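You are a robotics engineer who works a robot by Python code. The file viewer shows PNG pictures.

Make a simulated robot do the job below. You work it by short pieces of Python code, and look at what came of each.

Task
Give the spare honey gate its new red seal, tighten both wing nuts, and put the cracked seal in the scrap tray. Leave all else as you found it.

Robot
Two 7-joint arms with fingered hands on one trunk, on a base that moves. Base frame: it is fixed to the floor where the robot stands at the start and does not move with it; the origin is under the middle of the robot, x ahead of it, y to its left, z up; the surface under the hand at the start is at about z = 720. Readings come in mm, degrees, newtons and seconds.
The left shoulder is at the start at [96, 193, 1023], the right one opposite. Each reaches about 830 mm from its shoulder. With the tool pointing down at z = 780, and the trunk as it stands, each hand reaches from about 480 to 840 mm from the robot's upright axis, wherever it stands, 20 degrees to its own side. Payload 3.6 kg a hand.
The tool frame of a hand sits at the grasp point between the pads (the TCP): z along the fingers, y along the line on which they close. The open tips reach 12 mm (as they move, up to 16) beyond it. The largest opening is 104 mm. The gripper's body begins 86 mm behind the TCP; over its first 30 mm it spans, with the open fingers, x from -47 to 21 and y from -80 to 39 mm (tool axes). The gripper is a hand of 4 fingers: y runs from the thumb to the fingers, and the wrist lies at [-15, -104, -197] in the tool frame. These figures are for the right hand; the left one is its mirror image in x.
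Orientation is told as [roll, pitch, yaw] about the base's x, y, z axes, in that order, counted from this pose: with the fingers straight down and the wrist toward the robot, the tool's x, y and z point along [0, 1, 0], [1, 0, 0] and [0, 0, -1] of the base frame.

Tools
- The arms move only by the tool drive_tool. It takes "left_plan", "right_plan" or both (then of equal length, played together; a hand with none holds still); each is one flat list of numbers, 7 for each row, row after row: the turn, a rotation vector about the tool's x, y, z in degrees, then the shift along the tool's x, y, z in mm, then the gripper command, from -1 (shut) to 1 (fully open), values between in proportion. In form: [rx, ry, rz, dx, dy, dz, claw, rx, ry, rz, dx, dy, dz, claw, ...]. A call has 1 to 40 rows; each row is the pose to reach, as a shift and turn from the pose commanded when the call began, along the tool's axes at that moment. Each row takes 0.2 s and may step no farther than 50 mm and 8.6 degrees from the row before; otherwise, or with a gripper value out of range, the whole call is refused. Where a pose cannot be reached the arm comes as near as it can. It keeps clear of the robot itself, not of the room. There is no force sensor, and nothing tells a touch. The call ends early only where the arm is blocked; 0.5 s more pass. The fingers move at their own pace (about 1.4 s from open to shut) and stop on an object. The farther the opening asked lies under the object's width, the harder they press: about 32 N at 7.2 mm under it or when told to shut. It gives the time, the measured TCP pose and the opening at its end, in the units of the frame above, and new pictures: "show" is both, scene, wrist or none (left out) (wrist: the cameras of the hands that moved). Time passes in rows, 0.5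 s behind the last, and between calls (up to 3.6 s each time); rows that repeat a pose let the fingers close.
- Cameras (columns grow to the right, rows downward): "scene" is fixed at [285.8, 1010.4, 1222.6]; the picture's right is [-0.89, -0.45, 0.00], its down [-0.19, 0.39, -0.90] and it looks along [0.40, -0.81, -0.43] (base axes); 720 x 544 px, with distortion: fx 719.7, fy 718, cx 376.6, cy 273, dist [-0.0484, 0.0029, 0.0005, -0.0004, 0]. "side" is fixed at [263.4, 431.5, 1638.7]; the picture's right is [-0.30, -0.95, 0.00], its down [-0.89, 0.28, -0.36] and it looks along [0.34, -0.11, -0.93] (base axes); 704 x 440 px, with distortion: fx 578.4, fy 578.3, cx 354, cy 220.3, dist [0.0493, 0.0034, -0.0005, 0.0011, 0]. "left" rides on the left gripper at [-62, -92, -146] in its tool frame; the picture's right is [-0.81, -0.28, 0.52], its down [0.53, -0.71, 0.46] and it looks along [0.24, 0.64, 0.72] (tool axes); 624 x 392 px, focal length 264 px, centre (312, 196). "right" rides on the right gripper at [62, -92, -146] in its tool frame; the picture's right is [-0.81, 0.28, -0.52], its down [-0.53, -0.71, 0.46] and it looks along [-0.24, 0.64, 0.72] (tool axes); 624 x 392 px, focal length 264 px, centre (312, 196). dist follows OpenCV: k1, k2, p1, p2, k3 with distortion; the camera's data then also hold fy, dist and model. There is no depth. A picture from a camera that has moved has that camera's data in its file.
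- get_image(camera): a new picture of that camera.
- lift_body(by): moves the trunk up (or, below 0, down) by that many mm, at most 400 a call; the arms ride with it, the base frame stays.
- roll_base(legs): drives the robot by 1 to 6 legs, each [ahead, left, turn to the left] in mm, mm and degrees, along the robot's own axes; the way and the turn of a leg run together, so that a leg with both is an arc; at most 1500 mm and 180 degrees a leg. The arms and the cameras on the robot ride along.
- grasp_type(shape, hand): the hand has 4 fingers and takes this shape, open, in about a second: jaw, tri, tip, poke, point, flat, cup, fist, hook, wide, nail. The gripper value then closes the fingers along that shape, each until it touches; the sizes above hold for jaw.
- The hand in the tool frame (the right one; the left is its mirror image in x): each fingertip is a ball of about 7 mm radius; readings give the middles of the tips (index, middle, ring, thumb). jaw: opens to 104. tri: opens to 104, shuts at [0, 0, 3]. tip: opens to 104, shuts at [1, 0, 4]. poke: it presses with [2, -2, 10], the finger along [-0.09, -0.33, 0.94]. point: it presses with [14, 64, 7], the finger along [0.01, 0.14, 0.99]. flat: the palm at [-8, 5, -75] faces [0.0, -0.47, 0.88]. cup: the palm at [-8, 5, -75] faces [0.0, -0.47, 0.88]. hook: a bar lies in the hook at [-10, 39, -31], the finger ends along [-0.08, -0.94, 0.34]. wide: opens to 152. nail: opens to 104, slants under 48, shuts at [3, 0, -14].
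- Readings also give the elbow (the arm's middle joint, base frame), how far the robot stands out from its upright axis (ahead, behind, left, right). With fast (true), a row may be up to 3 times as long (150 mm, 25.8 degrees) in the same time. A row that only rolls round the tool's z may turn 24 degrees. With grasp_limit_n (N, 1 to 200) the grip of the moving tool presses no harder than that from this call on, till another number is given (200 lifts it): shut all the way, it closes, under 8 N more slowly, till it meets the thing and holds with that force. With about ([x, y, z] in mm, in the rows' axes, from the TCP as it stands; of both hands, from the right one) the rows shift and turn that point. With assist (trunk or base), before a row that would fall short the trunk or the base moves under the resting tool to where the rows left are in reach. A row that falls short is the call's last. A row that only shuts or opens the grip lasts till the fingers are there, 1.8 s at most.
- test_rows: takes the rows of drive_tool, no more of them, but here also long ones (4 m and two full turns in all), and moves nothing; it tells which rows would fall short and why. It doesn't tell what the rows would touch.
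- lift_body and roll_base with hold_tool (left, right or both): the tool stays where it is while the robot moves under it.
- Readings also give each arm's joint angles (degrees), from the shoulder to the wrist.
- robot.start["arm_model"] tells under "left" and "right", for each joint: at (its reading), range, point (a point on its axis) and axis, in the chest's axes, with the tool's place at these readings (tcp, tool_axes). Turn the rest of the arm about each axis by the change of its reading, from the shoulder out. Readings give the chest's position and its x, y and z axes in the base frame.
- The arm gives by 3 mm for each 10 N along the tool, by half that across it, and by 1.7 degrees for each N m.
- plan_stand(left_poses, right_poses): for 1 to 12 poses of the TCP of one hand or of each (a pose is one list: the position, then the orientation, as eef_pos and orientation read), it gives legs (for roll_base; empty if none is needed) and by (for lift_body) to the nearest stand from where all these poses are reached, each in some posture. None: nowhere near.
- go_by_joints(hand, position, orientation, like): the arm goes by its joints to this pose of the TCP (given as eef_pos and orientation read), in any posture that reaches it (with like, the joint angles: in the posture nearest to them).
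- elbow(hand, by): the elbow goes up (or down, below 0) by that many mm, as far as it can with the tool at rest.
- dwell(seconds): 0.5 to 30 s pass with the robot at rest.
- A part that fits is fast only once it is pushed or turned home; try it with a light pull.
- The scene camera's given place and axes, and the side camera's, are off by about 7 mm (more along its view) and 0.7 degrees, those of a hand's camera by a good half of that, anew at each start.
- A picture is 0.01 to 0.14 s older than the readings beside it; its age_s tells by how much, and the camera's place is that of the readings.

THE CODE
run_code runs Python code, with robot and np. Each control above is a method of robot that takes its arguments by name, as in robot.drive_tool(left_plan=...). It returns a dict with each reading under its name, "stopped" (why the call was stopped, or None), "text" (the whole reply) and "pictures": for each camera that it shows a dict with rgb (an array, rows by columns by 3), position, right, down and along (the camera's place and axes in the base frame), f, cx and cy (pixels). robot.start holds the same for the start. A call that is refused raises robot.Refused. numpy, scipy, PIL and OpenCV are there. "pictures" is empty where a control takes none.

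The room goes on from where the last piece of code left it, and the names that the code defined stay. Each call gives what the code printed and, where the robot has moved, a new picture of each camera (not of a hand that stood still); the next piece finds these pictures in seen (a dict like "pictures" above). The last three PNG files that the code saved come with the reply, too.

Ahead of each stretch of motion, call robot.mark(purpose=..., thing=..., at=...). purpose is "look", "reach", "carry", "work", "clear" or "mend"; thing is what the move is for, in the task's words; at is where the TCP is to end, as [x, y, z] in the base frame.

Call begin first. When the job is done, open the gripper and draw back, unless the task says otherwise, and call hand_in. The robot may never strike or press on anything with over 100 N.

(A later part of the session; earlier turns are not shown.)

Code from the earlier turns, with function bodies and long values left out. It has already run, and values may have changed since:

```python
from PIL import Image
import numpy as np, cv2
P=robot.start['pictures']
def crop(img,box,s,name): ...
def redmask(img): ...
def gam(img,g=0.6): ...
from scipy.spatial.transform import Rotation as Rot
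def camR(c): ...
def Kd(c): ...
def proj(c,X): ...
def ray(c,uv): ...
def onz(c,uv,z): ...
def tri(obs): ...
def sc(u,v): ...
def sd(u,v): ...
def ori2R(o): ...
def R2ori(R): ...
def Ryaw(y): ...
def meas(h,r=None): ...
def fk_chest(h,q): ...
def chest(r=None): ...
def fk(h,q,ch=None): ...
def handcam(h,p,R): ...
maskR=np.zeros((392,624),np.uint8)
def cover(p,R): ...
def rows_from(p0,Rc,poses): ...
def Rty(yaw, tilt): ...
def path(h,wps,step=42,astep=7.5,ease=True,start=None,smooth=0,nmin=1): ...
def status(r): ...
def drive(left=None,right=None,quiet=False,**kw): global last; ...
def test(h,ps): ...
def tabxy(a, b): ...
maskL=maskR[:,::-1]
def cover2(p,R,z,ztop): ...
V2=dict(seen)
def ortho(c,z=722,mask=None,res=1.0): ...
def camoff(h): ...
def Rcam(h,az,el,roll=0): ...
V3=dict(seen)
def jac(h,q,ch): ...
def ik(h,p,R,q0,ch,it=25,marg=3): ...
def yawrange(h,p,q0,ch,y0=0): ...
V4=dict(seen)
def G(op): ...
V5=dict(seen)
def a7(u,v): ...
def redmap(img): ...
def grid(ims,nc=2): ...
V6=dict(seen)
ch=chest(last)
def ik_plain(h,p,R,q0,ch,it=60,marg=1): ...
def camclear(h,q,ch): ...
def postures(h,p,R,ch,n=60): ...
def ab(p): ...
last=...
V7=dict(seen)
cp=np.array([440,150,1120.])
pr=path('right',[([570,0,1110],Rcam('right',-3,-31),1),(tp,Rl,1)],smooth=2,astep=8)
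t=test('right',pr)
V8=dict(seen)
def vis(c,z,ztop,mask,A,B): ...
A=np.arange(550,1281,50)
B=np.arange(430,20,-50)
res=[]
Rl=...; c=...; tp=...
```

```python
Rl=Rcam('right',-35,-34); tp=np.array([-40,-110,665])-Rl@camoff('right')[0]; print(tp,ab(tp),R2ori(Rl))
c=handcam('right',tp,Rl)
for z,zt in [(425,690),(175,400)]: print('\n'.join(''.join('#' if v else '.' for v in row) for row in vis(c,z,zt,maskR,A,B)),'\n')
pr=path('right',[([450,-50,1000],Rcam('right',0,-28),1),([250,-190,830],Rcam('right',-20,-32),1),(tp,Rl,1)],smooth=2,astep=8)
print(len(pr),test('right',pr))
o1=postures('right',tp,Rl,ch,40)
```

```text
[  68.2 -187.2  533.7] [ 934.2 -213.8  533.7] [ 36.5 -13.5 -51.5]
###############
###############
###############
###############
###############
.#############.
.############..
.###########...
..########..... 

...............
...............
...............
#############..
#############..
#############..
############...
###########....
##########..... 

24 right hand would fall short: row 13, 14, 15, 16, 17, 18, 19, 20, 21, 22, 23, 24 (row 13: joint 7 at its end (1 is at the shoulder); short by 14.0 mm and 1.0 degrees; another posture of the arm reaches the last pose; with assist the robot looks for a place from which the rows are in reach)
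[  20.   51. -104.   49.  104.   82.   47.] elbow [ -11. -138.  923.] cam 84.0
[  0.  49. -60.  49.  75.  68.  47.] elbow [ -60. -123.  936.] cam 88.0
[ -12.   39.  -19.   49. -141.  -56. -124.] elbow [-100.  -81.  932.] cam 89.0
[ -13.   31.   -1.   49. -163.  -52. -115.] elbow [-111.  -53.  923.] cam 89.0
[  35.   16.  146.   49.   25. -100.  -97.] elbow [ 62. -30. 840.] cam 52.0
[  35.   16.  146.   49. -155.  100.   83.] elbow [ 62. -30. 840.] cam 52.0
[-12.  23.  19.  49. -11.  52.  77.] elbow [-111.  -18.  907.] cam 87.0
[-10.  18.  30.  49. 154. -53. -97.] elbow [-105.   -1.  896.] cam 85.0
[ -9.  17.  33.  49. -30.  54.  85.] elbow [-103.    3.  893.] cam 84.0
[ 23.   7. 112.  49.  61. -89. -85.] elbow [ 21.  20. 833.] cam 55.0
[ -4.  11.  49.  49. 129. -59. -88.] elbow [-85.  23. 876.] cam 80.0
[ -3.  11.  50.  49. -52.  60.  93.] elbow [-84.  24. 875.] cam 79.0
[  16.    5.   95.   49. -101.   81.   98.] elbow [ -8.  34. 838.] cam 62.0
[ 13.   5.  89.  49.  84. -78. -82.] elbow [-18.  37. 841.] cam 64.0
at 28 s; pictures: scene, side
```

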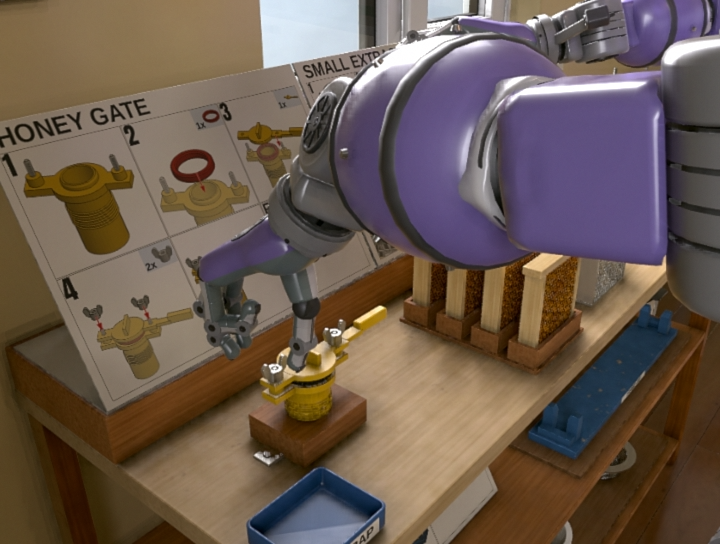

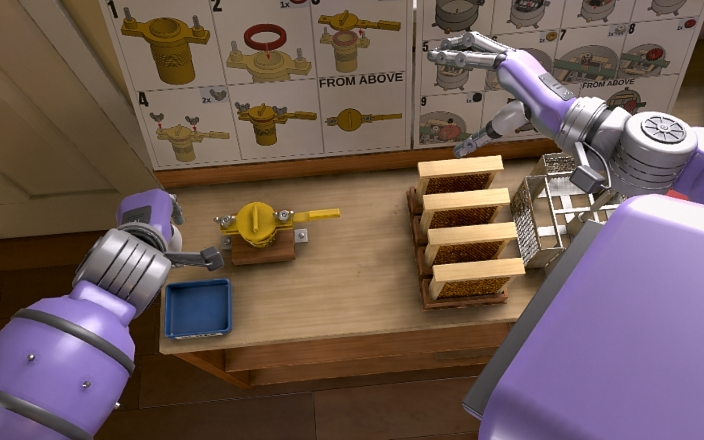

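```python
q0=np.array(last['right_joint angles'])
for like in ([-12,39,-19,49,-141,-56,-124],[-12,23,19,49,-165,-52,-105],[-10,18,30,49,-30,54,85]):
    q1,e=ik_plain('right',tp,Rl,like,ch); print(q1,e)
    for t in np.linspace(0,1,9):
        p,R,pts=fk('right',q0+(q1-q0)*t,ch); print(ab(p).round(),R2ori(R).round(),'elbow',ab(pts[3]).round(),'wrist',ab(pts[5]).round())
pr=path('right',[([450,-50,1010],Rcam('right',0,-24),1),([300,-190,900],Rcam('right',-15,-26),1)],smooth=2,astep=8)
print(len(pr),test('right',pr))
```

```text
[ -11.8   38.6  -19.    48.7 -140.9  -56.  -123.9] 0.018667317128347856
[ 434.  219. 1034.] [ 42. -31.   1.] elbow [ 877.  -14. 1113.] wrist [ 611.   97. 1098.]
[577. 279. 974.] [ 32. -28.  -3.] elbow [ 924.  -60. 1133.] wrist [ 719.  133. 1067.]
[741. 292. 928.] [ 26. -25. -10.] elbow [ 960. -118. 1141.] wrist [ 846.  128. 1038.]
[898. 252. 884.] [ 23. -24. -19.] elbow [ 983. -181. 1135.] wrist [ 968.   77. 1004.]
[1020.  167.  831.] [ 23. -22. -28.] elbow [ 991. -245. 1113.] wrist [1062.  -14.  955.]
[1088.   57.  762.] [ 25. -20. -37.] elbow [ 983. -304. 1078.] wrist [1109. -126.  888.]
[1092.  -56.  681.] [ 28. -18. -44.] elbow [ 958. -352. 1033.] wrist [1102. -239.  808.]
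[1037. -150.  600.] [ 32. -16. -49.] elbow [ 919. -385.  982.] wrist [1044. -335.  726.]
[ 934. -214.  534.] [ 37. -13. -52.] elbow [ 867. -401.  932.] wrist [ 949. -401.  655.]
[ -13.3   31.3   -0.9   48.7 -163.   -52.3 -115.2] 0.02485085223640723
[ 434.  219. 1034.] [ 42. -31.   1.] elbow [ 877.  -14. 1113.] wrist [ 611.   97. 1098.]
[584. 288. 994.] [ 32. -31.  -4.] elbow [ 927.  -64. 1133.] wrist [ 724.  134. 1077.]
[756. 306. 963.] [ 24. -31. -11.] elbow [ 964. -126. 1141.] wrist [ 854.  129. 1059.]
[921. 266. 928.] [ 20. -30. -19.] elbow [ 986. -194. 1134.] wrist [ 979.   77. 1032.]
[1050.  178.  876.] [ 18. -29. -28.] elbow [ 991. -262. 1110.] wrist [1076.  -15.  985.]
[1122.   62.  801.] [ 20. -26. -37.] elbow [ 978. -323. 1073.] wrist [1125. -129.  917.]
[1124.  -56.  708.] [ 24. -22. -44.] elbow [ 947. -372. 1025.] wrist [1118. -243.  830.]
[1057. -153.  613.] [ 29. -18. -49.] elbow [ 901. -404.  973.] wrist [1055. -338.  738.]
[ 934. -214.  534.] [ 37. -13. -52.] elbow [ 841. -418.  923.] wrist [ 949. -401.  655.]
[ -9.1  17.3  31.7  48.7 -28.7  53.9  84.3] 0.0003844253817817415
[ 434.  219. 1034.] [ 42. -31.   1.] elbow [ 877.  -14. 1113.] wrist [ 611.   97. 1098.]
[ 623.  310. 1017.] [ 57.  -5. -37.] elbow [ 932.  -71. 1137.] wrist [ 733.  136. 1103.]
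[ 840.  325. 1010.] [ 67.  23. -73.] elbow [ 971. -143. 1145.] wrist [ 872.  127. 1109.]
[1044.  254.  983.] [  70.   55. -110.] elbow [ 990. -220. 1134.] wrist [1004.   67. 1099.]
[1184.  119.  916.] [ -9.  78. 135.] elbow [ 988. -294. 1103.] wrist [1106.  -34. 1060.]
[1227.  -32.  811.] [-49.  45.  59.] elbow [ 964. -357. 1057.] wrist [1158. -155.  985.]
[1177. -149.  695.] [-35.  10.  28.] elbow [ 921. -401. 1001.] wrist [1149. -270.  881.]
[1066. -207.  597.] [ -4. -14.  -9.] elbow [ 860. -423.  944.] wrist [1076. -357.  763.]
[ 934. -214.  534.] [ 37. -13. -52.] elbow [ 787. -422.  894.] wrist [ 949. -401.  655.]
14 right hand would fall short: row 12, 13, 14 (row 12: joint 7 at its end (1 is at the shoulder); short by 12.0 mm and 1.0 degrees; another posture of the arm reaches the last pose; with assist the robot looks for a place from which the rows are in reach)
at 28 s; pictures: scene, side
```

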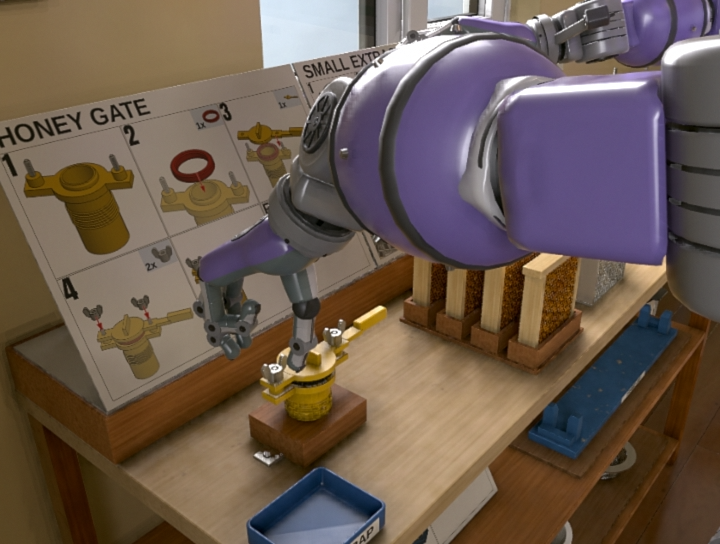

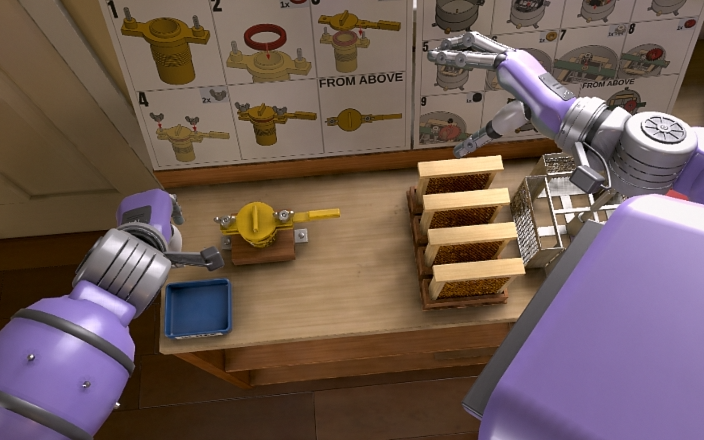

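```python
import itertools
for (az1,el1,ro1),(az2,el2,ro2) in itertools.product([(20,-16,0),(30,-30,0),(10,-10,0),(20,-40,-30)],[(10,-30,0),(-10,-20,0),(-10,-45,-30)]):
    pr=path('right',[([420,-40,1000],Rcam('right',az1,el1,ro1),1),([230,-190,800],Rcam('right',az2,el2,ro2),1),(tp,Rl,1)],smooth=2,astep=8)
    print((az1,el1,ro1),(az2,el2,ro2),len(pr),test('right',pr)[:150])
```

```text
(20, -16, 0) (10, -30, 0) 24 every row is in reach
(20, -16, 0) (-10, -20, 0) 24 every row is in reach
(20, -16, 0) (-10, -45, -30) 24 every row is in reach
(30, -30, 0) (10, -30, 0) 24 every row is in reach
(30, -30, 0) (-10, -20, 0) 24 every row is in reach
(30, -30, 0) (-10, -45, -30) 24 every row is in reach
(10, -10, 0) (10, -30, 0) 24 right hand would fall short: row 2, 3, 4, 5, 6, 7, 8, 9, 10, 11, 12, 13, 14, 15, 16 (row 2: joint 1, 5 at its end (1 is at the shoulder); short by 20.
(10, -10, 0) (-10, -20, 0) 24 right hand would fall short: row 2, 3, 4, 5, 6, 7, 8, 9, 10, 11, 12, 13, 14, 15, 16 (row 2: joint 1, 5 at its end (1 is at the shoulder); short by 20.
(10, -10, 0) (-10, -45, -30) 24 right hand would fall short: row 2, 3, 4, 5, 6, 7, 8, 9, 10, 11, 12 (row 2: joint 1, 5 at its end (1 is at the shoulder); short by 20.0 mm and 1.0 deg
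(20, -40, -30) (10, -30, 0) 24 right hand would fall short: row 12, 13, 14, 15, 16, 17, 18, 19, 20, 21, 22, 23, 24 (row 12: joint 7 at its end (1 is at the shoulder); short by 21.0 
(20, -40, -30) (-10, -20, 0) 24 right hand would fall short: row 12, 13, 14, 15, 16, 17, 18, 19, 20, 21, 22, 23, 24 (row 12: joint 7 at its end (1 is at the shoulder); short by 15.0 
(20, -40, -30) (-10, -45, -30) 24 right hand would fall short: row 16, 17, 18, 19, 20, 21, 22, 23, 24 (row 16: joint 7 at its end (1 is at the shoulder); short by 8.0 mm and 1.0 degree
at 28 s; pictures: scene, side
```

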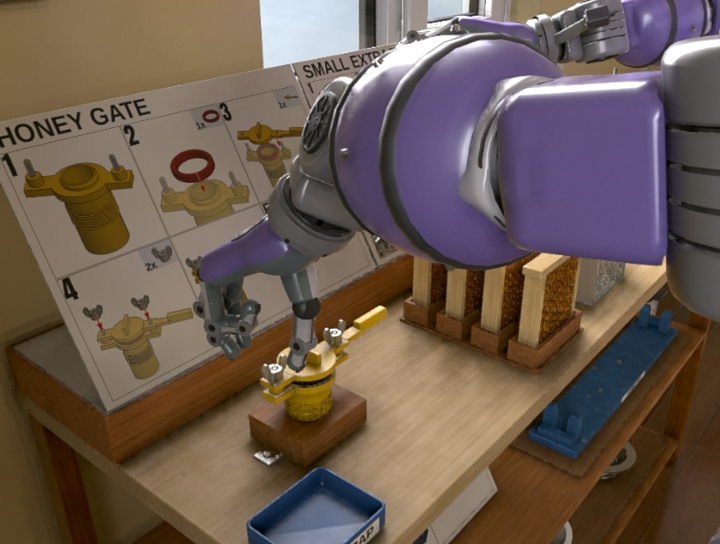

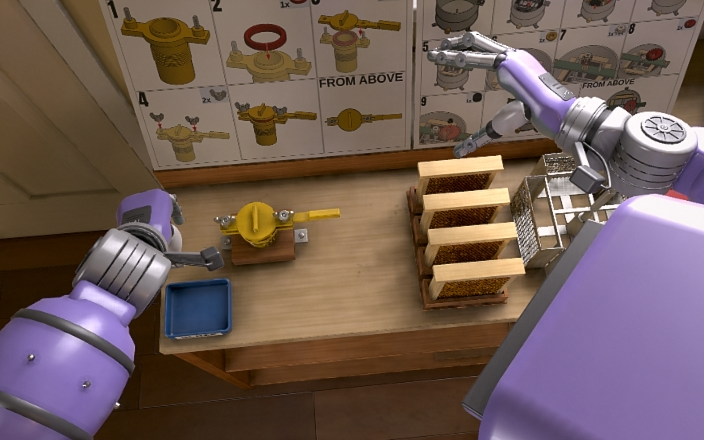

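```python
pr=path('right',[([400,-40,1010],Rcam('right',24,-22),1),([190,-190,820],Rcam('right',0,-27),1),(tp,Rl,1)],smooth=2,astep=8)
t=test('right',pr); print(len(pr),t)
for p,R,g in pr[::2]: print(ab(p+R@[0,65,0]).round(),ab(p+R@[0,-65,0]).round())
if 'every' in t:
    robot.mark(purpose='look',thing='new red seal',at=[float(x) for x in tp])
    r=drive(right=pr)
```

```text
24 every row is in reach
[ 441.  263. 1067.] [ 469.  154. 1002.]
[ 515.  226. 1059.] [545. 116. 996.]
[ 588.  190. 1050.] [622.  79. 991.]
[ 660.  153. 1039.] [696.  42. 983.]
[ 725.  113. 1010.] [757.  -1. 957.]
[783.  70. 962.] [803. -48. 911.]
[840.  26. 911.] [847. -94. 863.]
[891. -17. 857.] [ 886. -138.  811.]
[925. -55. 789.] [ 902. -176.  747.]
[942. -89. 711.] [ 900. -206.  673.]
[ 958. -125.  632.] [ 897. -235.  598.]
[ 971. -158.  563.] [ 895. -258.  532.]
left [589.8 584.3 892.1] [ 0.   0.2 -0.1] open 44.0 err [-0.2 -0.7  2.1] [ 0.   0.2 -0.1] q [60.5, 94.3, -42.2, 117.9, 59.3, -50.6, 50.7]
right [  66.2 -182.9  535.8] [ 36.7 -13.5 -51.7] open 103.8 err [-2.   4.3  2.1] [ 0.1 -0.1 -0.1] q [20.3, 51.4, -106.1, 50.5, -74.5, -83.3, -134.0]
t 33.9 stopped None chest [107.3, 263.5, 1146.7] base [51.8, 275.3, -12.2]
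at 34 s; pictures: scene, right, side
```

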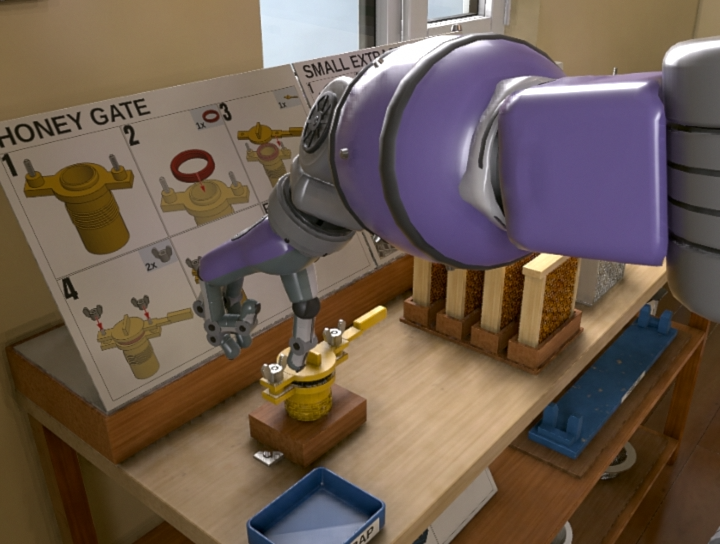

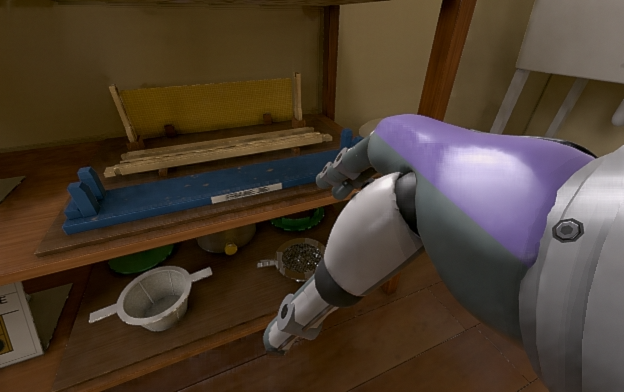

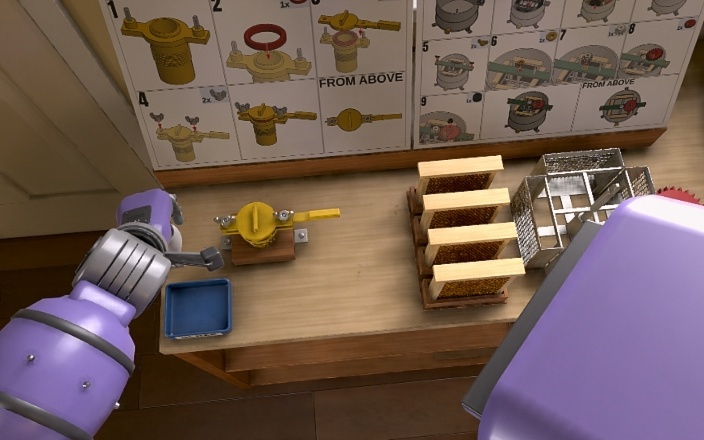

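```python
V9=dict(seen)
crop(gam(V9['right']['rgb'],0.55),(0,50,440,392),3,'a.png')
crop(gam(V8['right']['rgb'],0.7),(0,290,260,392),5,'b.png')
```

```text
at 34 s; pictures: a.png, b.png
```

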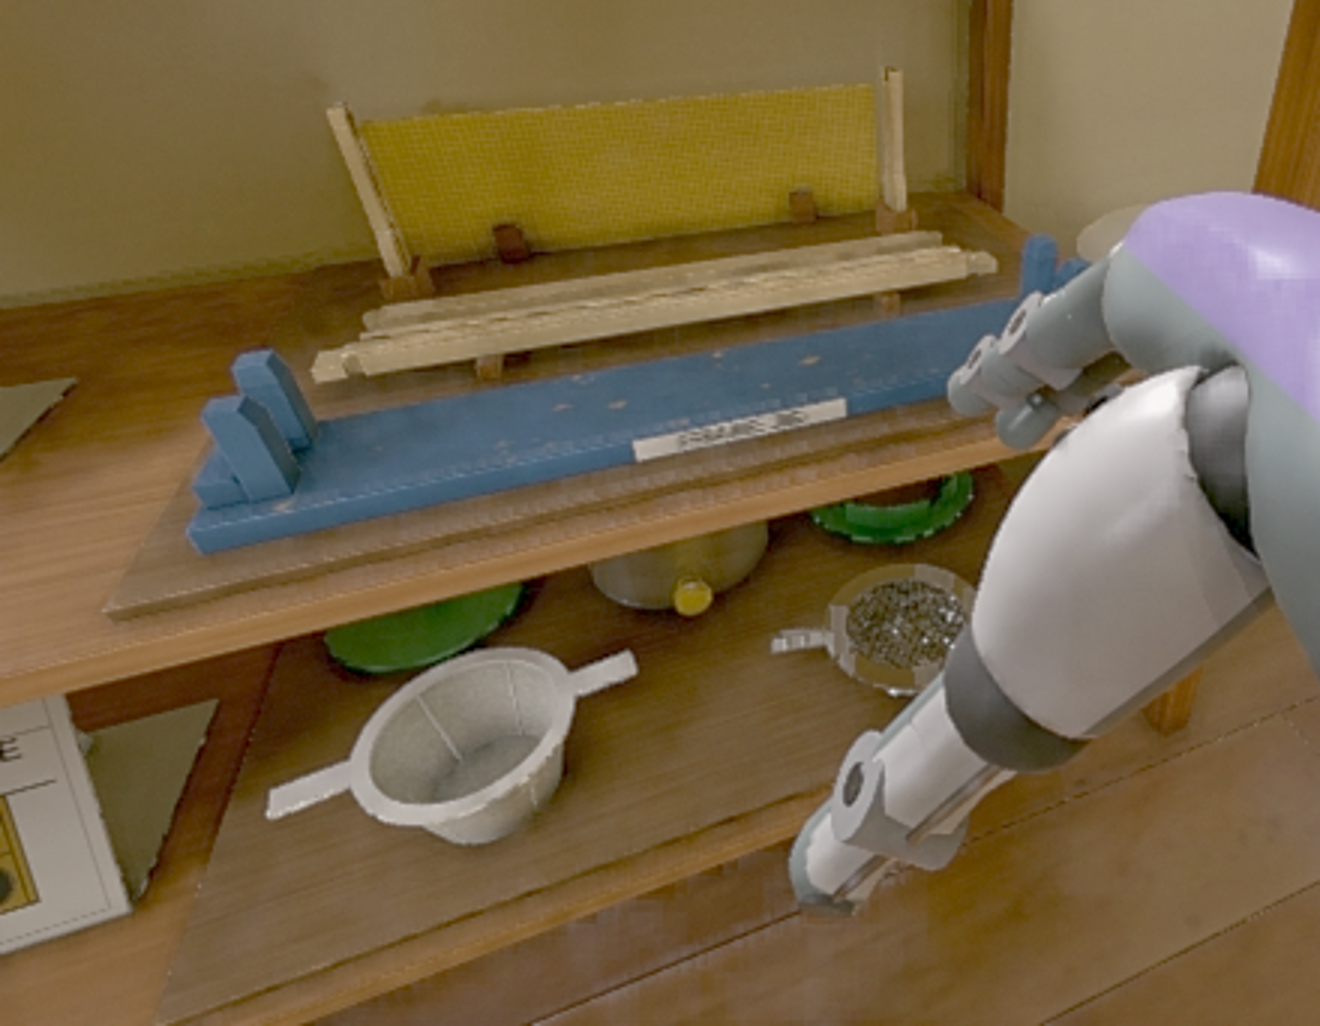

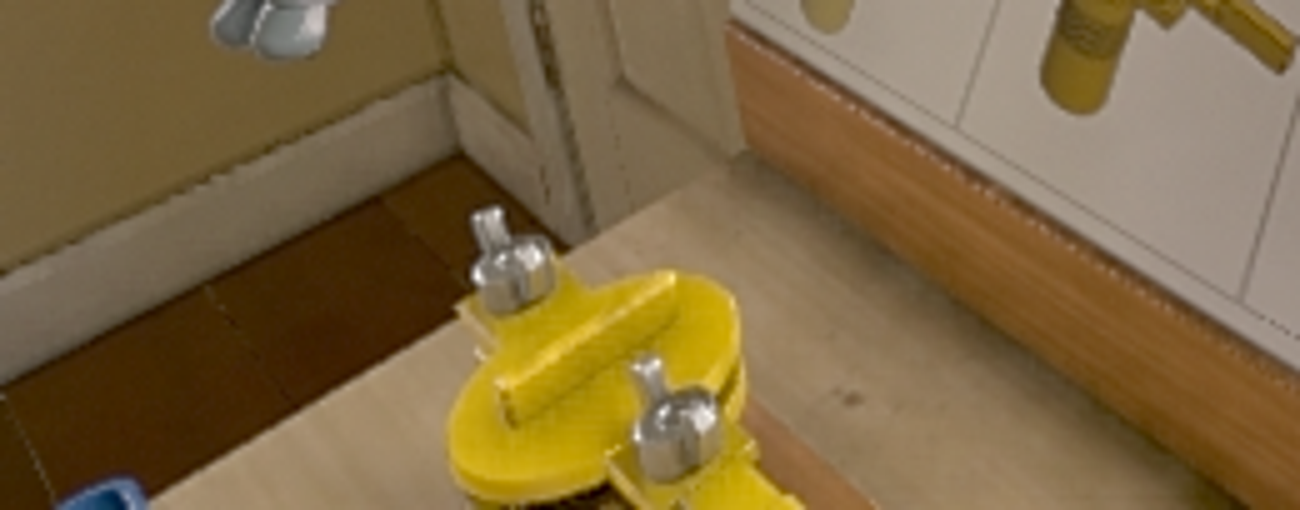

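```python
crop(gam(V4['left']['rgb'],0.8),(200,70,510,210),4,'c.png')
ea=np.array([-0.216,-0.976,0]); eb=np.array([0.976,-0.216,0]); ez=np.array([0,0,1.])
def W(a,b,z): return np.array([479,679,0.])+a*ea+b*eb+z*ez
X1=tri([(V7['left'],(333,38)),(V8['right'],(206,246))]); print(ab(X1[0]),X1[1])
X2=tri([(V2['left'],(168,23)),(V8['right'],(255,212))]); print(ab(X2[0]),X2[1])
X3=tri([(V7['left'],(305,175)),(V8['right'],(147,294))]); print(ab(X3[0]),X3[1])
def warp(c,O,U,Vv,us,vs):
    u,v=np.meshgrid(us,vs); X=(O+u[...,None]*U+v[...,None]*Vv).reshape(-1,3)
    Xc=(X-c['position'])@camR(c).T; K,d=Kd(c)
    x=Xc[:,0]/Xc[:,2];y=Xc[:,1]/Xc[:,2];r2=x*x+y*y;k=1+d[0]*r2+d[1]*r2*r2
    px=K[0,0]*(x*k+2*d[2]*x*y+d[3]*(r2+2*x*x))+K[0,2];py=K[1,1]*(y*k+d[2]*(r2+2*y*y)+2*d[3]*x*y)+K[1,2]; px[Xc[:,2]<20]=-10
    mx,my=px.reshape(u.shape).astype(np.float32),py.reshape(u.shape).astype(np.float32)
    return cv2.remap(c['rgb'],mx,my,cv2.INTER_CUBIC),mx,my
al=np.radians(28); SO=W(0,285,780); SV=np.sin(al)*eb+np.cos(al)*ez
us=np.arange(-20,880,1.); vs=np.arange(340,-20,-1.)
views={'scene':V3['scene'],'side':V3['side'],'L0':P['left'],'L2':V2['left'],'L7':V7['left'],'R0':P['right'],'R5':V5['right'],'R6':V6['right'],'R8':V8['right']}
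ws={k:warp(c,SO,ea,SV,us,vs) for k,c in views.items()}
Image.fromarray(grid([ws[k][0] for k in ['scene','side','L0','L2','L7','R0']])).save('a.png')
Image.fromarray(grid([ws[k][0] for k in ['R5','R6','R8']])).save('b.png')
```

```text
[123.8 348.3 899.4] [array([-0.1, -0.1]), array([-0. ,  0.1])]
[208.5 392.8 967.7] [array([-0.1, -0. ]), array([0.1, 0.1])]
[ 18.2 281.4 797.9] [array([-0.1, -0.1]), array([-0. ,  0.1])]
at 34 s; pictures: c.png, a.png, b.png
```

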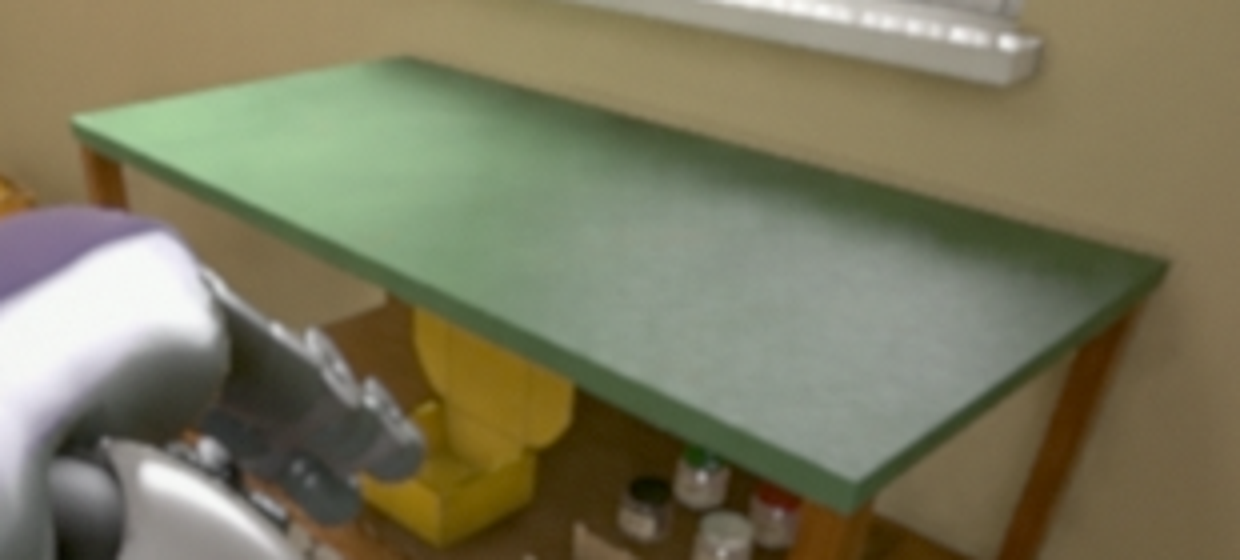

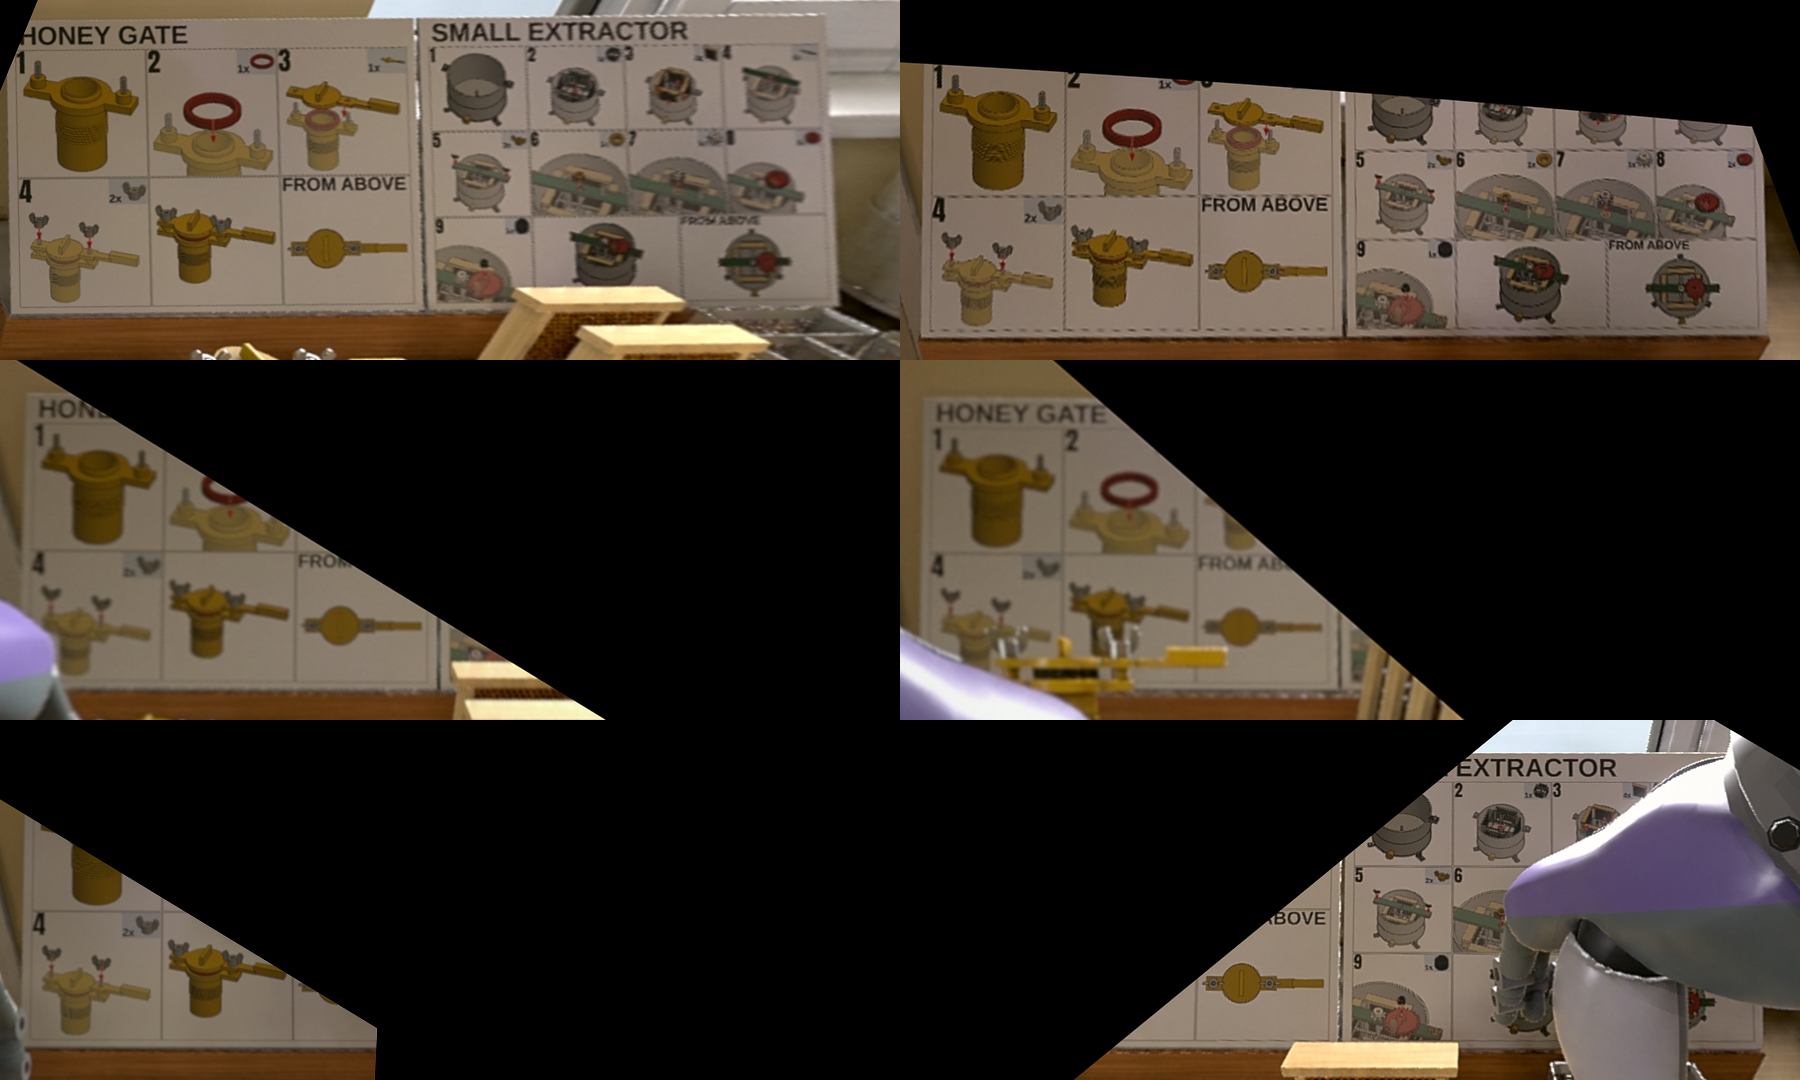

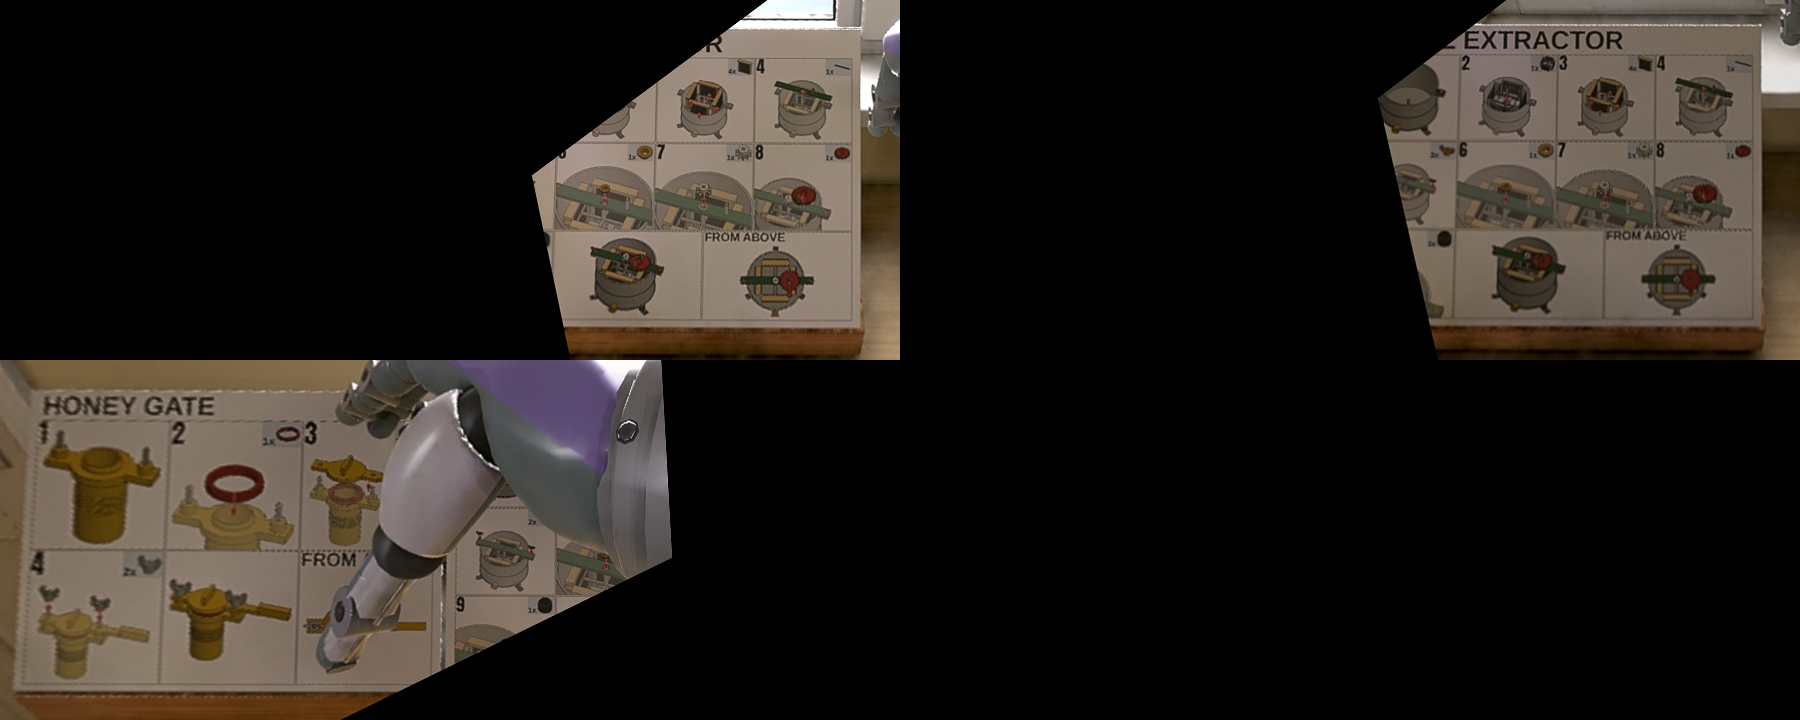

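```python
hand_of={'L0':('left',robot.start),'L2':('left',None),'L7':('left',None)}
def hk(k): return {'L':'left','R':'right'}.get(k[0])
CAL={'scene':np.zeros(6),'side':np.zeros(6),'left':np.zeros(6),'right':np.zeros(6)}
def adj(c,d):
    Rc=camR(c); R2=Rot.from_rotvec(np.radians(d[:3])).as_matrix()@Rc
    o=dict(c); o['position']=np.array(c['position'])+Rc.T@d[3:]; o['right'],o['down'],o['along']=R2; return o
def cal(name,c): return adj(c,CAL[name])
def gray(im,s=1.3):
    g=cv2.cvtColor(im,cv2.COLOR_RGB2GRAY).astype(np.float32)
    return cv2.GaussianBlur(np.log(g+10),(0,0),s)
def match_all(cams,O,U,Vv,us,vs,ref,srch,half=16,thr=0.85,roi=None):
    ws={k:warp(c,O,U,Vv,us,vs) for k,c in cams.items()}
    gs={k:gray(w[0]) for k,w in ws.items()}
    valid={}
    for k,(im,mx,my) in ws.items():
        H,Wd=cams[k]['rgb'].shape[:2]; v=(mx>2)&(mx<Wd-3)&(my>2)&(my<H-3)
        if hk(k):
            mk=cv2.dilate((maskL if hk(k)=='left' else maskR).copy(),np.ones((15,15),np.uint8))
            v&=cv2.remap(mk,mx,my,cv2.INTER_NEAREST)==0
        valid[k]=cv2.erode(v.astype(np.uint8),np.ones((2*half+1,2*half+1),np.uint8),borderValue=0)
    m=valid[ref].copy()
    if roi is not None: m&=roi
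    pts=cv2.goodFeaturesToTrack(gs[ref],150,0.04,22,mask=m,blockSize=15).reshape(-1,2).astype(int)
    tracks=[]
    for x,y in pts:
        T=gs[ref][y-half:y+half+1,x-half:x+half+1]; tr={ref:(ws[ref][1][y,x],ws[ref][2][y,x])}
        for k in cams:
            if k==ref: continue
            x0,y0=max(0,x-half-srch),max(0,y-half-srch)
            I=gs[k][y0:y+half+srch+1,x0:x+half+srch+1]
            s=cv2.matchTemplate(I,T,cv2.TM_CCOEFF_NORMED); _,mv,_,(i,j)=cv2.minMaxLoc(s)
            if mv<thr or i in(0,s.shape[1]-1) or j in(0,s.shape[0]-1) or not valid[k][y0+j+half,x0+i+half]: continue
            dx=0.5*(s[j,i-1]-s[j,i+1])/(s[j,i-1]-2*s[j,i]+s[j,i+1]); dy=0.5*(s[j-1,i]-s[j+1,i])/(s[j-1,i]-2*s[j,i]+s[j+1,i])
            q=(float(x0+i+half+dx),float(y0+j+half+dy))
            tr[k]=(cv2.getRectSubPix(ws[k][1],(1,1),q)[0,0],cv2.getRectSubPix(ws[k][2],(1,1),q)[0,0])
        if len(tr)>=3: tracks.append(tr)
    return tracks
from scipy.sparse import lil_matrix
def fproj(c,X):
    Xc=(X-c['position'])@np.array([c['right'],c['down'],c['along']]).T; K,d=Kd(c)
    x=Xc[:,0]/Xc[:,2];y=Xc[:,1]/Xc[:,2];r2=x*x+y*y;k=1+d[0]*r2+d[1]*r2*r2
    return np.c_[K[0,0]*(x*k+2*d[2]*x*y+d[3]*(r2+2*x*x))+K[0,2],K[1,1]*(y*k+d[2]*(r2+2*y*y)+2*d[3]*x*y)+K[1,2]]
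PV={}
def BA(views,tracks,sig=None,extra=None):
    names=list(CAL); vk=[k for k in views if hk(k)]
    def cams(x):
        out={}
        for k,c in views.items():
            n=hk(k) or k; d=x[6*names.index(n):][:6].copy()
            if hk(k): d=d+x[24+6*vk.index(k):][:6]
            out[k]=adj(c,d)
        return out
    nc=24+6*len(vk); xc=np.r_[np.concatenate([CAL[n] for n in names]),np.concatenate([PV.get(k,np.zeros(6)) for k in vk])]
    C=cams(xc); X0=np.array([tri([(C[k],uv) for k,uv in t.items()])[0] for t in tracks])
    ob={k:([i for i,t in enumerate(tracks) if k in t],np.array([t[k] for t in tracks if k in t],float).reshape(-1,2)) for k in views}
    sg=np.array(sig if sig is not None else [0.35]*len(tracks))
    pri=np.r_[np.tile([.5,.5,.5,5,5,8],2),np.tile([.3,.3,.3,2.5,2.5,4],2),np.tile([.12,.12,.12,.8,.8,.8],len(vk))]
    def f(x):
        C=cams(x); X=x[nc:].reshape(-1,3); r=[x[:nc]/pri]
        for k,(idx,uv) in ob.items():
            if idx:
                e=((fproj(C[k],X[idx])-uv)/sg[idx,None]).ravel(); r.append(np.sign(e)*np.sqrt(8*(np.sqrt(1+e*e/4)-1)))
        return np.concatenate(r)
    x0=np.r_[xc,X0.ravel()]; M=len(f(x0)); Sp=lil_matrix((M,len(x0)),dtype=int); Sp[np.arange(nc),np.arange(nc)]=1; row=nc
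    for k,(idx,uv) in ob.items():
        n=hk(k) or k
        for i in idx:
            Sp[row:row+2,6*names.index(n):6*names.index(n)+6]=1
            if hk(k): Sp[row:row+2,24+6*vk.index(k):30+6*vk.index(k)]=1
            Sp[row:row+2,nc+3*i:nc+3*i+3]=1; row+=2
    from scipy.optimize._numdiff import approx_derivative,group_columns
    from scipy.sparse.linalg import spsolve
    import scipy.sparse as sps
    Sp=Sp.tocsr(); gr=group_columns(Sp); x=x0
    for it in range(15):
        r=f(x); J=approx_derivative(f,x,method='2-point',abs_step=1e-4,sparsity=(Sp,gr))
        H=(J.T@J).tocsc(); dx=spsolve(H+1e-9*sps.eye(len(x)),-J.T@r); a=1
        while a>0.01 and (f(x+a*dx)**2).sum()>(r**2).sum(): a/=2
        x=x+a*dx
        if np.abs(a*dx).max()<0.005: break
    cov=np.linalg.inv(H.toarray()); sd_=np.sqrt(np.diag(cov))
    for i,n in enumerate(names): CAL[n]=x[6*i:6*i+6].copy(); print(n,np.array2string(CAL[n],precision=2),'+-',np.array2string(sd_[6*i:6*i+6],precision=2))
    for i,k in enumerate(vk): PV[k]=x[24+6*i:30+6*i].copy()
    C=cams(x); X=x[nc:].reshape(-1,3)
    print({k:(len(idx),round(float(np.median(np.linalg.norm(fproj(C[k],X[idx])-uv,axis=1))),2)) for k,(idx,uv) in ob.items() if idx})
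    return C,X,sd_[nc:].reshape(-1,3)
al=np.radians(32.5); SO=W(0,275,787); SV=np.sin(al)*eb+np.cos(al)*ez
tracks=match_all(views,SO,ea,SV,us,vs,'side',32,thr=0.85); print(len(tracks))
C,X,sdv=BA(views,tracks)
tracks=match_all(C,SO,ea,SV,us,vs,'scene',8,thr=0.85); print(len(tracks))
C,X,sdv=BA(views,tracks)
print({k:np.round(v,2).tolist() for k,v in PV.items()})
crop(gam(V7['left']['rgb'],0.8),(360,100,624,280),5,'a.png')
```

```text
88
scene [ 0.68 -0.4  -0.    8.36  1.48 -0.18] +- [0.15 0.14 0.15 2.33 2.55 2.23]
side [-0.2   0.08 -0.11 -1.09 -4.52  1.75] +- [0.17 0.14 0.09 1.89 2.71 1.77]
left [ 0.05 -0.37  0.08 -0.08  0.72 -2.27] +- [0.17 0.16 0.13 1.6  1.73 1.61]
right [-0.14  0.    0.15  1.26  2.92  5.42] +- [0.15 0.12 0.11 1.66 1.29 1.34]
{'scene': (79, 0.07), 'side': (88, 0.07), 'L0': (23, 0.13), 'L2': (25, 0.13), 'L7': (14, 0.08), 'R0': (20, 0.08), 'R5': (35, 0.06), 'R6': (42, 0.07), 'R8': (36, 0.08)}
29
scene [ 0.5  -0.35 -0.33  6.55  4.74  2.38] +- [0.2  0.2  0.19 3.4  3.31 2.92]
side [-0.47  0.21 -0.01 -1.07 -1.02  4.  ] +- [0.27 0.25 0.17 3.78 3.92 3.34]
left [ 0.1  -0.17  0.03 -1.07  0.38 -1.13] +- [0.19 0.18 0.16 1.89 1.91 2.1 ]
right [0.16 0.1  0.22 0.44 0.41 3.  ] +- [0.22 0.17 0.15 2.02 1.95 2.31]
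{'scene': (29, 0.07), 'side': (18, 0.16), 'L0': (9, 0.18), 'L2': (22, 0.08), 'L7': (4, 0.11), 'R0': (4, 0.07), 'R5': (2, 0.13), 'R6': (6, 0.12), 'R8': (8, 0.08)}
{'L0': [-0.03, -0.03, 0.02, 0.1, -0.06, -0.17], 'L2': [0.03, -0.02, -0.04, -0.07, -0.04, 0.26], 'L7': [0.01, 0.01, 0.03, -0.14, 0.14, -0.14], 'R0': [0.01, 0.05, -0.0, -0.26, 0.04, 0.18], 'R5': [0.04, 0.0, -0.05, 0.07, 0.21, 0.3], 'R6': [-0.01, 0.03, 0.1, 0.1, -0.15, -0.61], 'R8': [-0.01, -0.07, -0.01, 0.13, -0.06, 0.26]}
at 34 s; pictures: a.png
```

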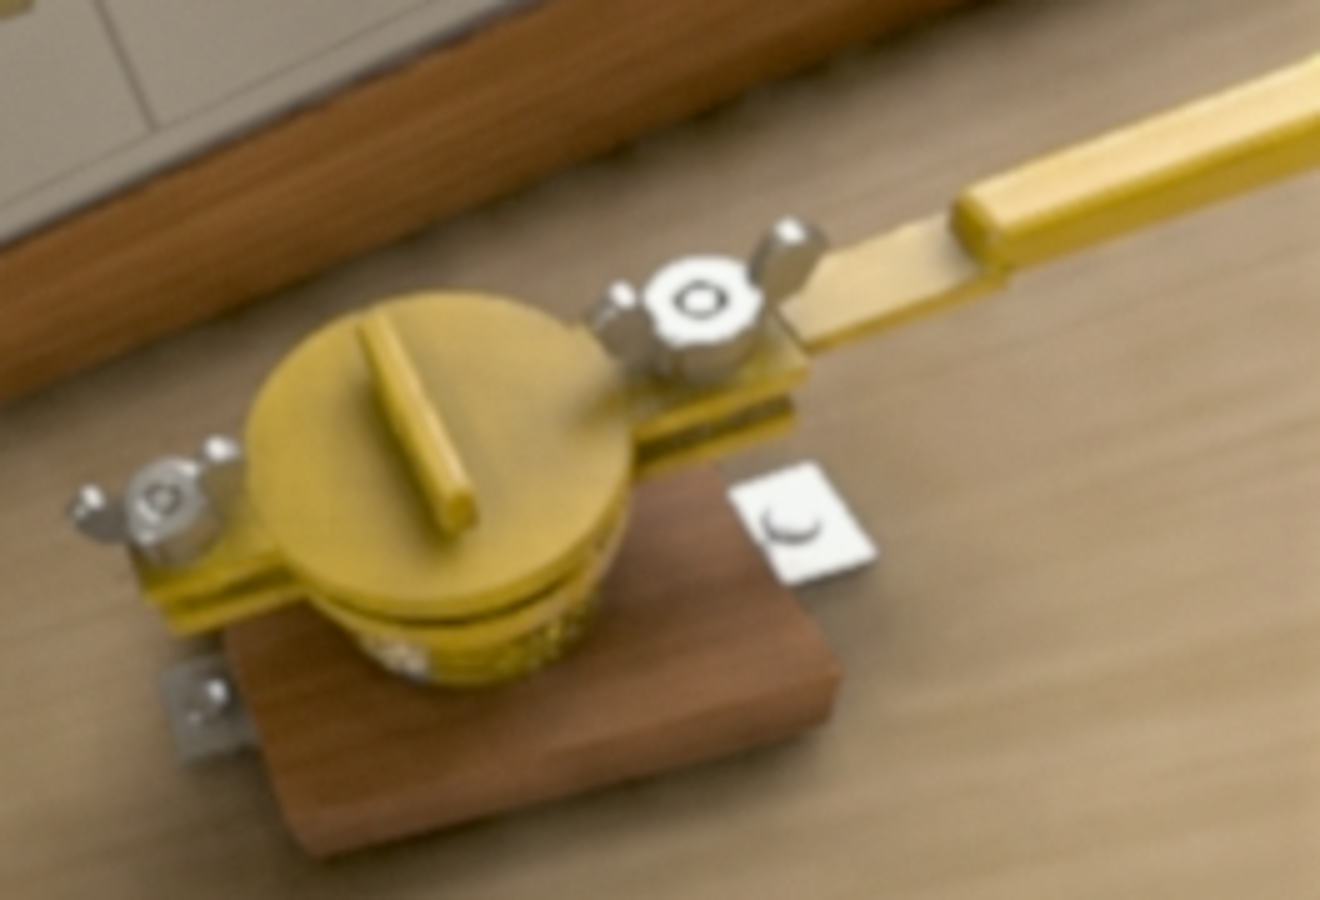

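```python
tracks=match_all(views,SO,ea,SV,us,vs,'side',32,thr=0.85)
C,X,sdv=BA(views,tracks)
m=X.mean(0); n=np.linalg.svd(X-m)[2][2]; n*=np.sign(n[2]); U=np.cross(n,ez); U/=np.linalg.norm(U); U*=np.sign(U@ea); SV=np.cross(n,U); SV*=np.sign(SV[2])
SO2=SO-n*((SO-m)@n); print(n,U,np.degrees(np.arctan2(U[1],U[0])),np.std((X-m)@n))
tr1=match_all(C,SO2,U,SV,us,vs,'scene',8,thr=0.85); print(len(tr1))
def l7(u,v): return (360+u/5-0.4,100+v/5-0.4)
def s8(u,v): return (245+u/8-0.44,315+v/8-0.44)
def d9(u,v): return (205+u/9-0.44,175+v/9-0.44)
def l0(u,v): return (265+u/9-0.44,95+v/9-0.44)
def r8(u,v): return (0+u/5-0.4,290+v/5-0.4)
man={'nutL':{'scene':s8(238,425),'side':d9(187,404),'L7':l7(163,498)},
'nutR':{'scene':s8(714,139),'side':d9(708,358),'L7':l7(701,299),'L0':l0(506,345)},
'ribF':{'scene':s8(594,318),'side':d9(457,489),'L7':l7(461,492),'R8':r8(503,387)},
'ribB':{'scene':s8(382,214),'side':d9(452,275),'L7':l7(371,318),'R8':r8(671,278)},
'blkFR':{'scene':s8(972,679),'side':d9(808,718),'L7':l7(841,669)},
'brkR1':{'side':d9(919,483),'L7':l7(812,461),'L0':l0(843,540)},
'brkR2':{'side':d9(927,602),'L7':l7(878,554),'L0':l0(868,622)},
'earL':{'scene':s8(240,573),'side':d9(138,468),'L7':l7(146,583)},
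'earR':{'scene':s8(828,210),'side':d9(783,435),'L7':l7(808,360)},
'blkFLb':{'scene':s8(472,1218),'side':d9(275,814),'L7':l7(319,857)},
}
tracks=tr1+list(man.values()); sig=[0.2]*len(tr1)+[0.5]*len(man)
C,X,sdv=BA(views,tracks,sig)
for k,x,s in zip(man,X[len(tr1):],sdv[len(tr1):]): print(k,x,s,[np.round(proj(C[v],x)[0]-uv,1).tolist() for v,uv in man[k].items()])
def tips(h,r):
    p,R=meas(h,r); return np.array([p+R@np.array(t) for t in r[h+'_fingertips']])
def show(c,box,s,circles=(),pts=(),lines=(),g=0.8):
    im=np.array(Image.fromarray(gam(c['rgb'],g)).crop(box).resize((int((box[2]-box[0])*s),int((box[3]-box[1])*s)),Image.BICUBIC))
    def T(X): return (proj(c,X)-box[:2]+0.5)*s-0.5
    for Xc,rad in circles:
        d=np.array(Xc)-c['position']; d/=np.linalg.norm(d); u=np.cross(d,[0.3,0.5,0.8]);u/=np.linalg.norm(u);v=np.cross(d,u)
        th=np.linspace(0,2*np.pi,40); cv2.polylines(im,[np.round(T(Xc+rad*(np.outer(np.cos(th),u)+np.outer(np.sin(th),v)))).astype(np.int32)],True,(0,255,0),1,cv2.LINE_AA)
    for Xp in pts: cv2.drawMarker(im,tuple(int(round(z)) for z in T(Xp)[0]),(255,0,0),cv2.MARKER_CROSS,12,1)
    for Ln in lines: cv2.polylines(im,[np.round(T(np.array(Ln))).astype(np.int32)],False,(0,255,255),1,cv2.LINE_AA)
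    return im
def save(im,n): Image.fromarray(im).save(n)
tl=tips('left',last)
save(grid([show(cal('scene',V9['scene']),(195,290,335,390),6,[(t,7) for t in tl]),show(C['L7'],(230,160,370,330),5,[(t,7) for t in tl]),
 show(cal('scene',P['scene']),(490,240,690,330),4,[(t,7) for t in tips('left',robot.start)]),show(cal('side',P['side']),(240,290,340,360),8,[(t,7) for t in tips('left',robot.start)])]),'a.png')
```

```text
scene [ 0.68 -0.4  -0.    8.36  1.48 -0.18] +- [0.15 0.14 0.15 2.33 2.55 2.23]
side [-0.2   0.08 -0.11 -1.09 -4.52  1.75] +- [0.17 0.14 0.09 1.89 2.71 1.77]
left [ 0.05 -0.37  0.08 -0.08  0.72 -2.27] +- [0.17 0.16 0.13 1.6  1.73 1.61]
right [-0.14  0.    0.15  1.26  2.92  5.42] +- [0.15 0.12 0.11 1.66 1.29 1.34]
{'scene': (79, 0.07), 'side': (88, 0.07), 'L0': (23, 0.13), 'L2': (25, 0.13), 'L7': (14, 0.08), 'R0': (20, 0.08), 'R5': (35, 0.06), 'R6': (42, 0.07), 'R8': (36, 0.08)}
[-0.8  0.2  0.5] [-0.2 -1.   0. ] -102.34796662500098 0.7329847112256059
94
scene [ 0.72 -0.35 -0.04  9.53  1.09 -0.6 ] +- [0.11 0.11 0.11 1.83 1.91 1.88]
side [-0.15  0.15 -0.12  0.12 -4.82  1.46] +- [0.13 0.12 0.09 1.55 2.23 1.55]
left [ 0.14 -0.36  0.02 -0.09  0.38 -2.93] +- [0.13 0.13 0.11 1.32 1.47 1.38]
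right [-0.14  0.05  0.15  1.57  3.44  5.24] +- [0.13 0.11 0.1  1.53 1.17 1.26]
{'scene': (102, 0.05), 'side': (81, 0.07), 'L0': (25, 0.13), 'L2': (30, 0.12), 'L7': (22, 0.12), 'R0': (22, 0.04), 'R5': (37, 0.03), 'R6': (49, 0.03), 'R8': (37, 0.06)}
nutL [628.6 521.5 824.1] [1.6 1.6 1.5] [[-0.0, 0.0], [-0.1, 0.1], [0.1, -0.1]]
nutR [609.7 435.7 823.9] [1.6 1.5 1.4] [[0.1, 0.1], [0.3, 0.3], [-0.2, -0.1], [-0.1, -0.2]]
ribF [600.7 481.9 824.7] [1.5 1.5 1.4] [[0.4, 0.2], [-0.1, -0.4], [-0.1, -0.0], [-0.0, -0.1]]
ribB [637.9 473.9 825.2] [1.6 1.5 1.4] [[-0.1, 0.4], [-0.5, -0.1], [0.4, -0.3], [-0.2, -0.1]]
blkFR [570.3 438.1 749.9] [1.6 1.7 1.6] [[-0.0, 0.1], [-0.5, -0.7], [0.3, 0.2]]
brkR1 [616.4 405.4 723.1] [1.8 1.7 2.1] [[0.1, -0.2], [0.0, 0.2], [-0.1, -0.1]]
brkR2 [593.5 410.2 722.8] [1.7 1.7 2.1] [[0.3, -0.3], [-0.0, 0.3], [-0.2, -0.1]]
earL [622.4 532.8 811.4] [1.6 1.6 1.6] [[-0.6, -0.2], [0.8, 1.8], [-0.1, -0.1]]
earR [597.4 427.4 811.9] [1.6 1.6 1.5] [[-0.2, -0.1], [0.2, 0.2], [-0.0, 0.1]]
blkFLb [590.5 535.7 723.7] [1.7 1.7 1.7] [[0.8, 0.2], [-0.2, -0.4], [-0.3, -0.3]]
at 34 s; pictures: a.png
```

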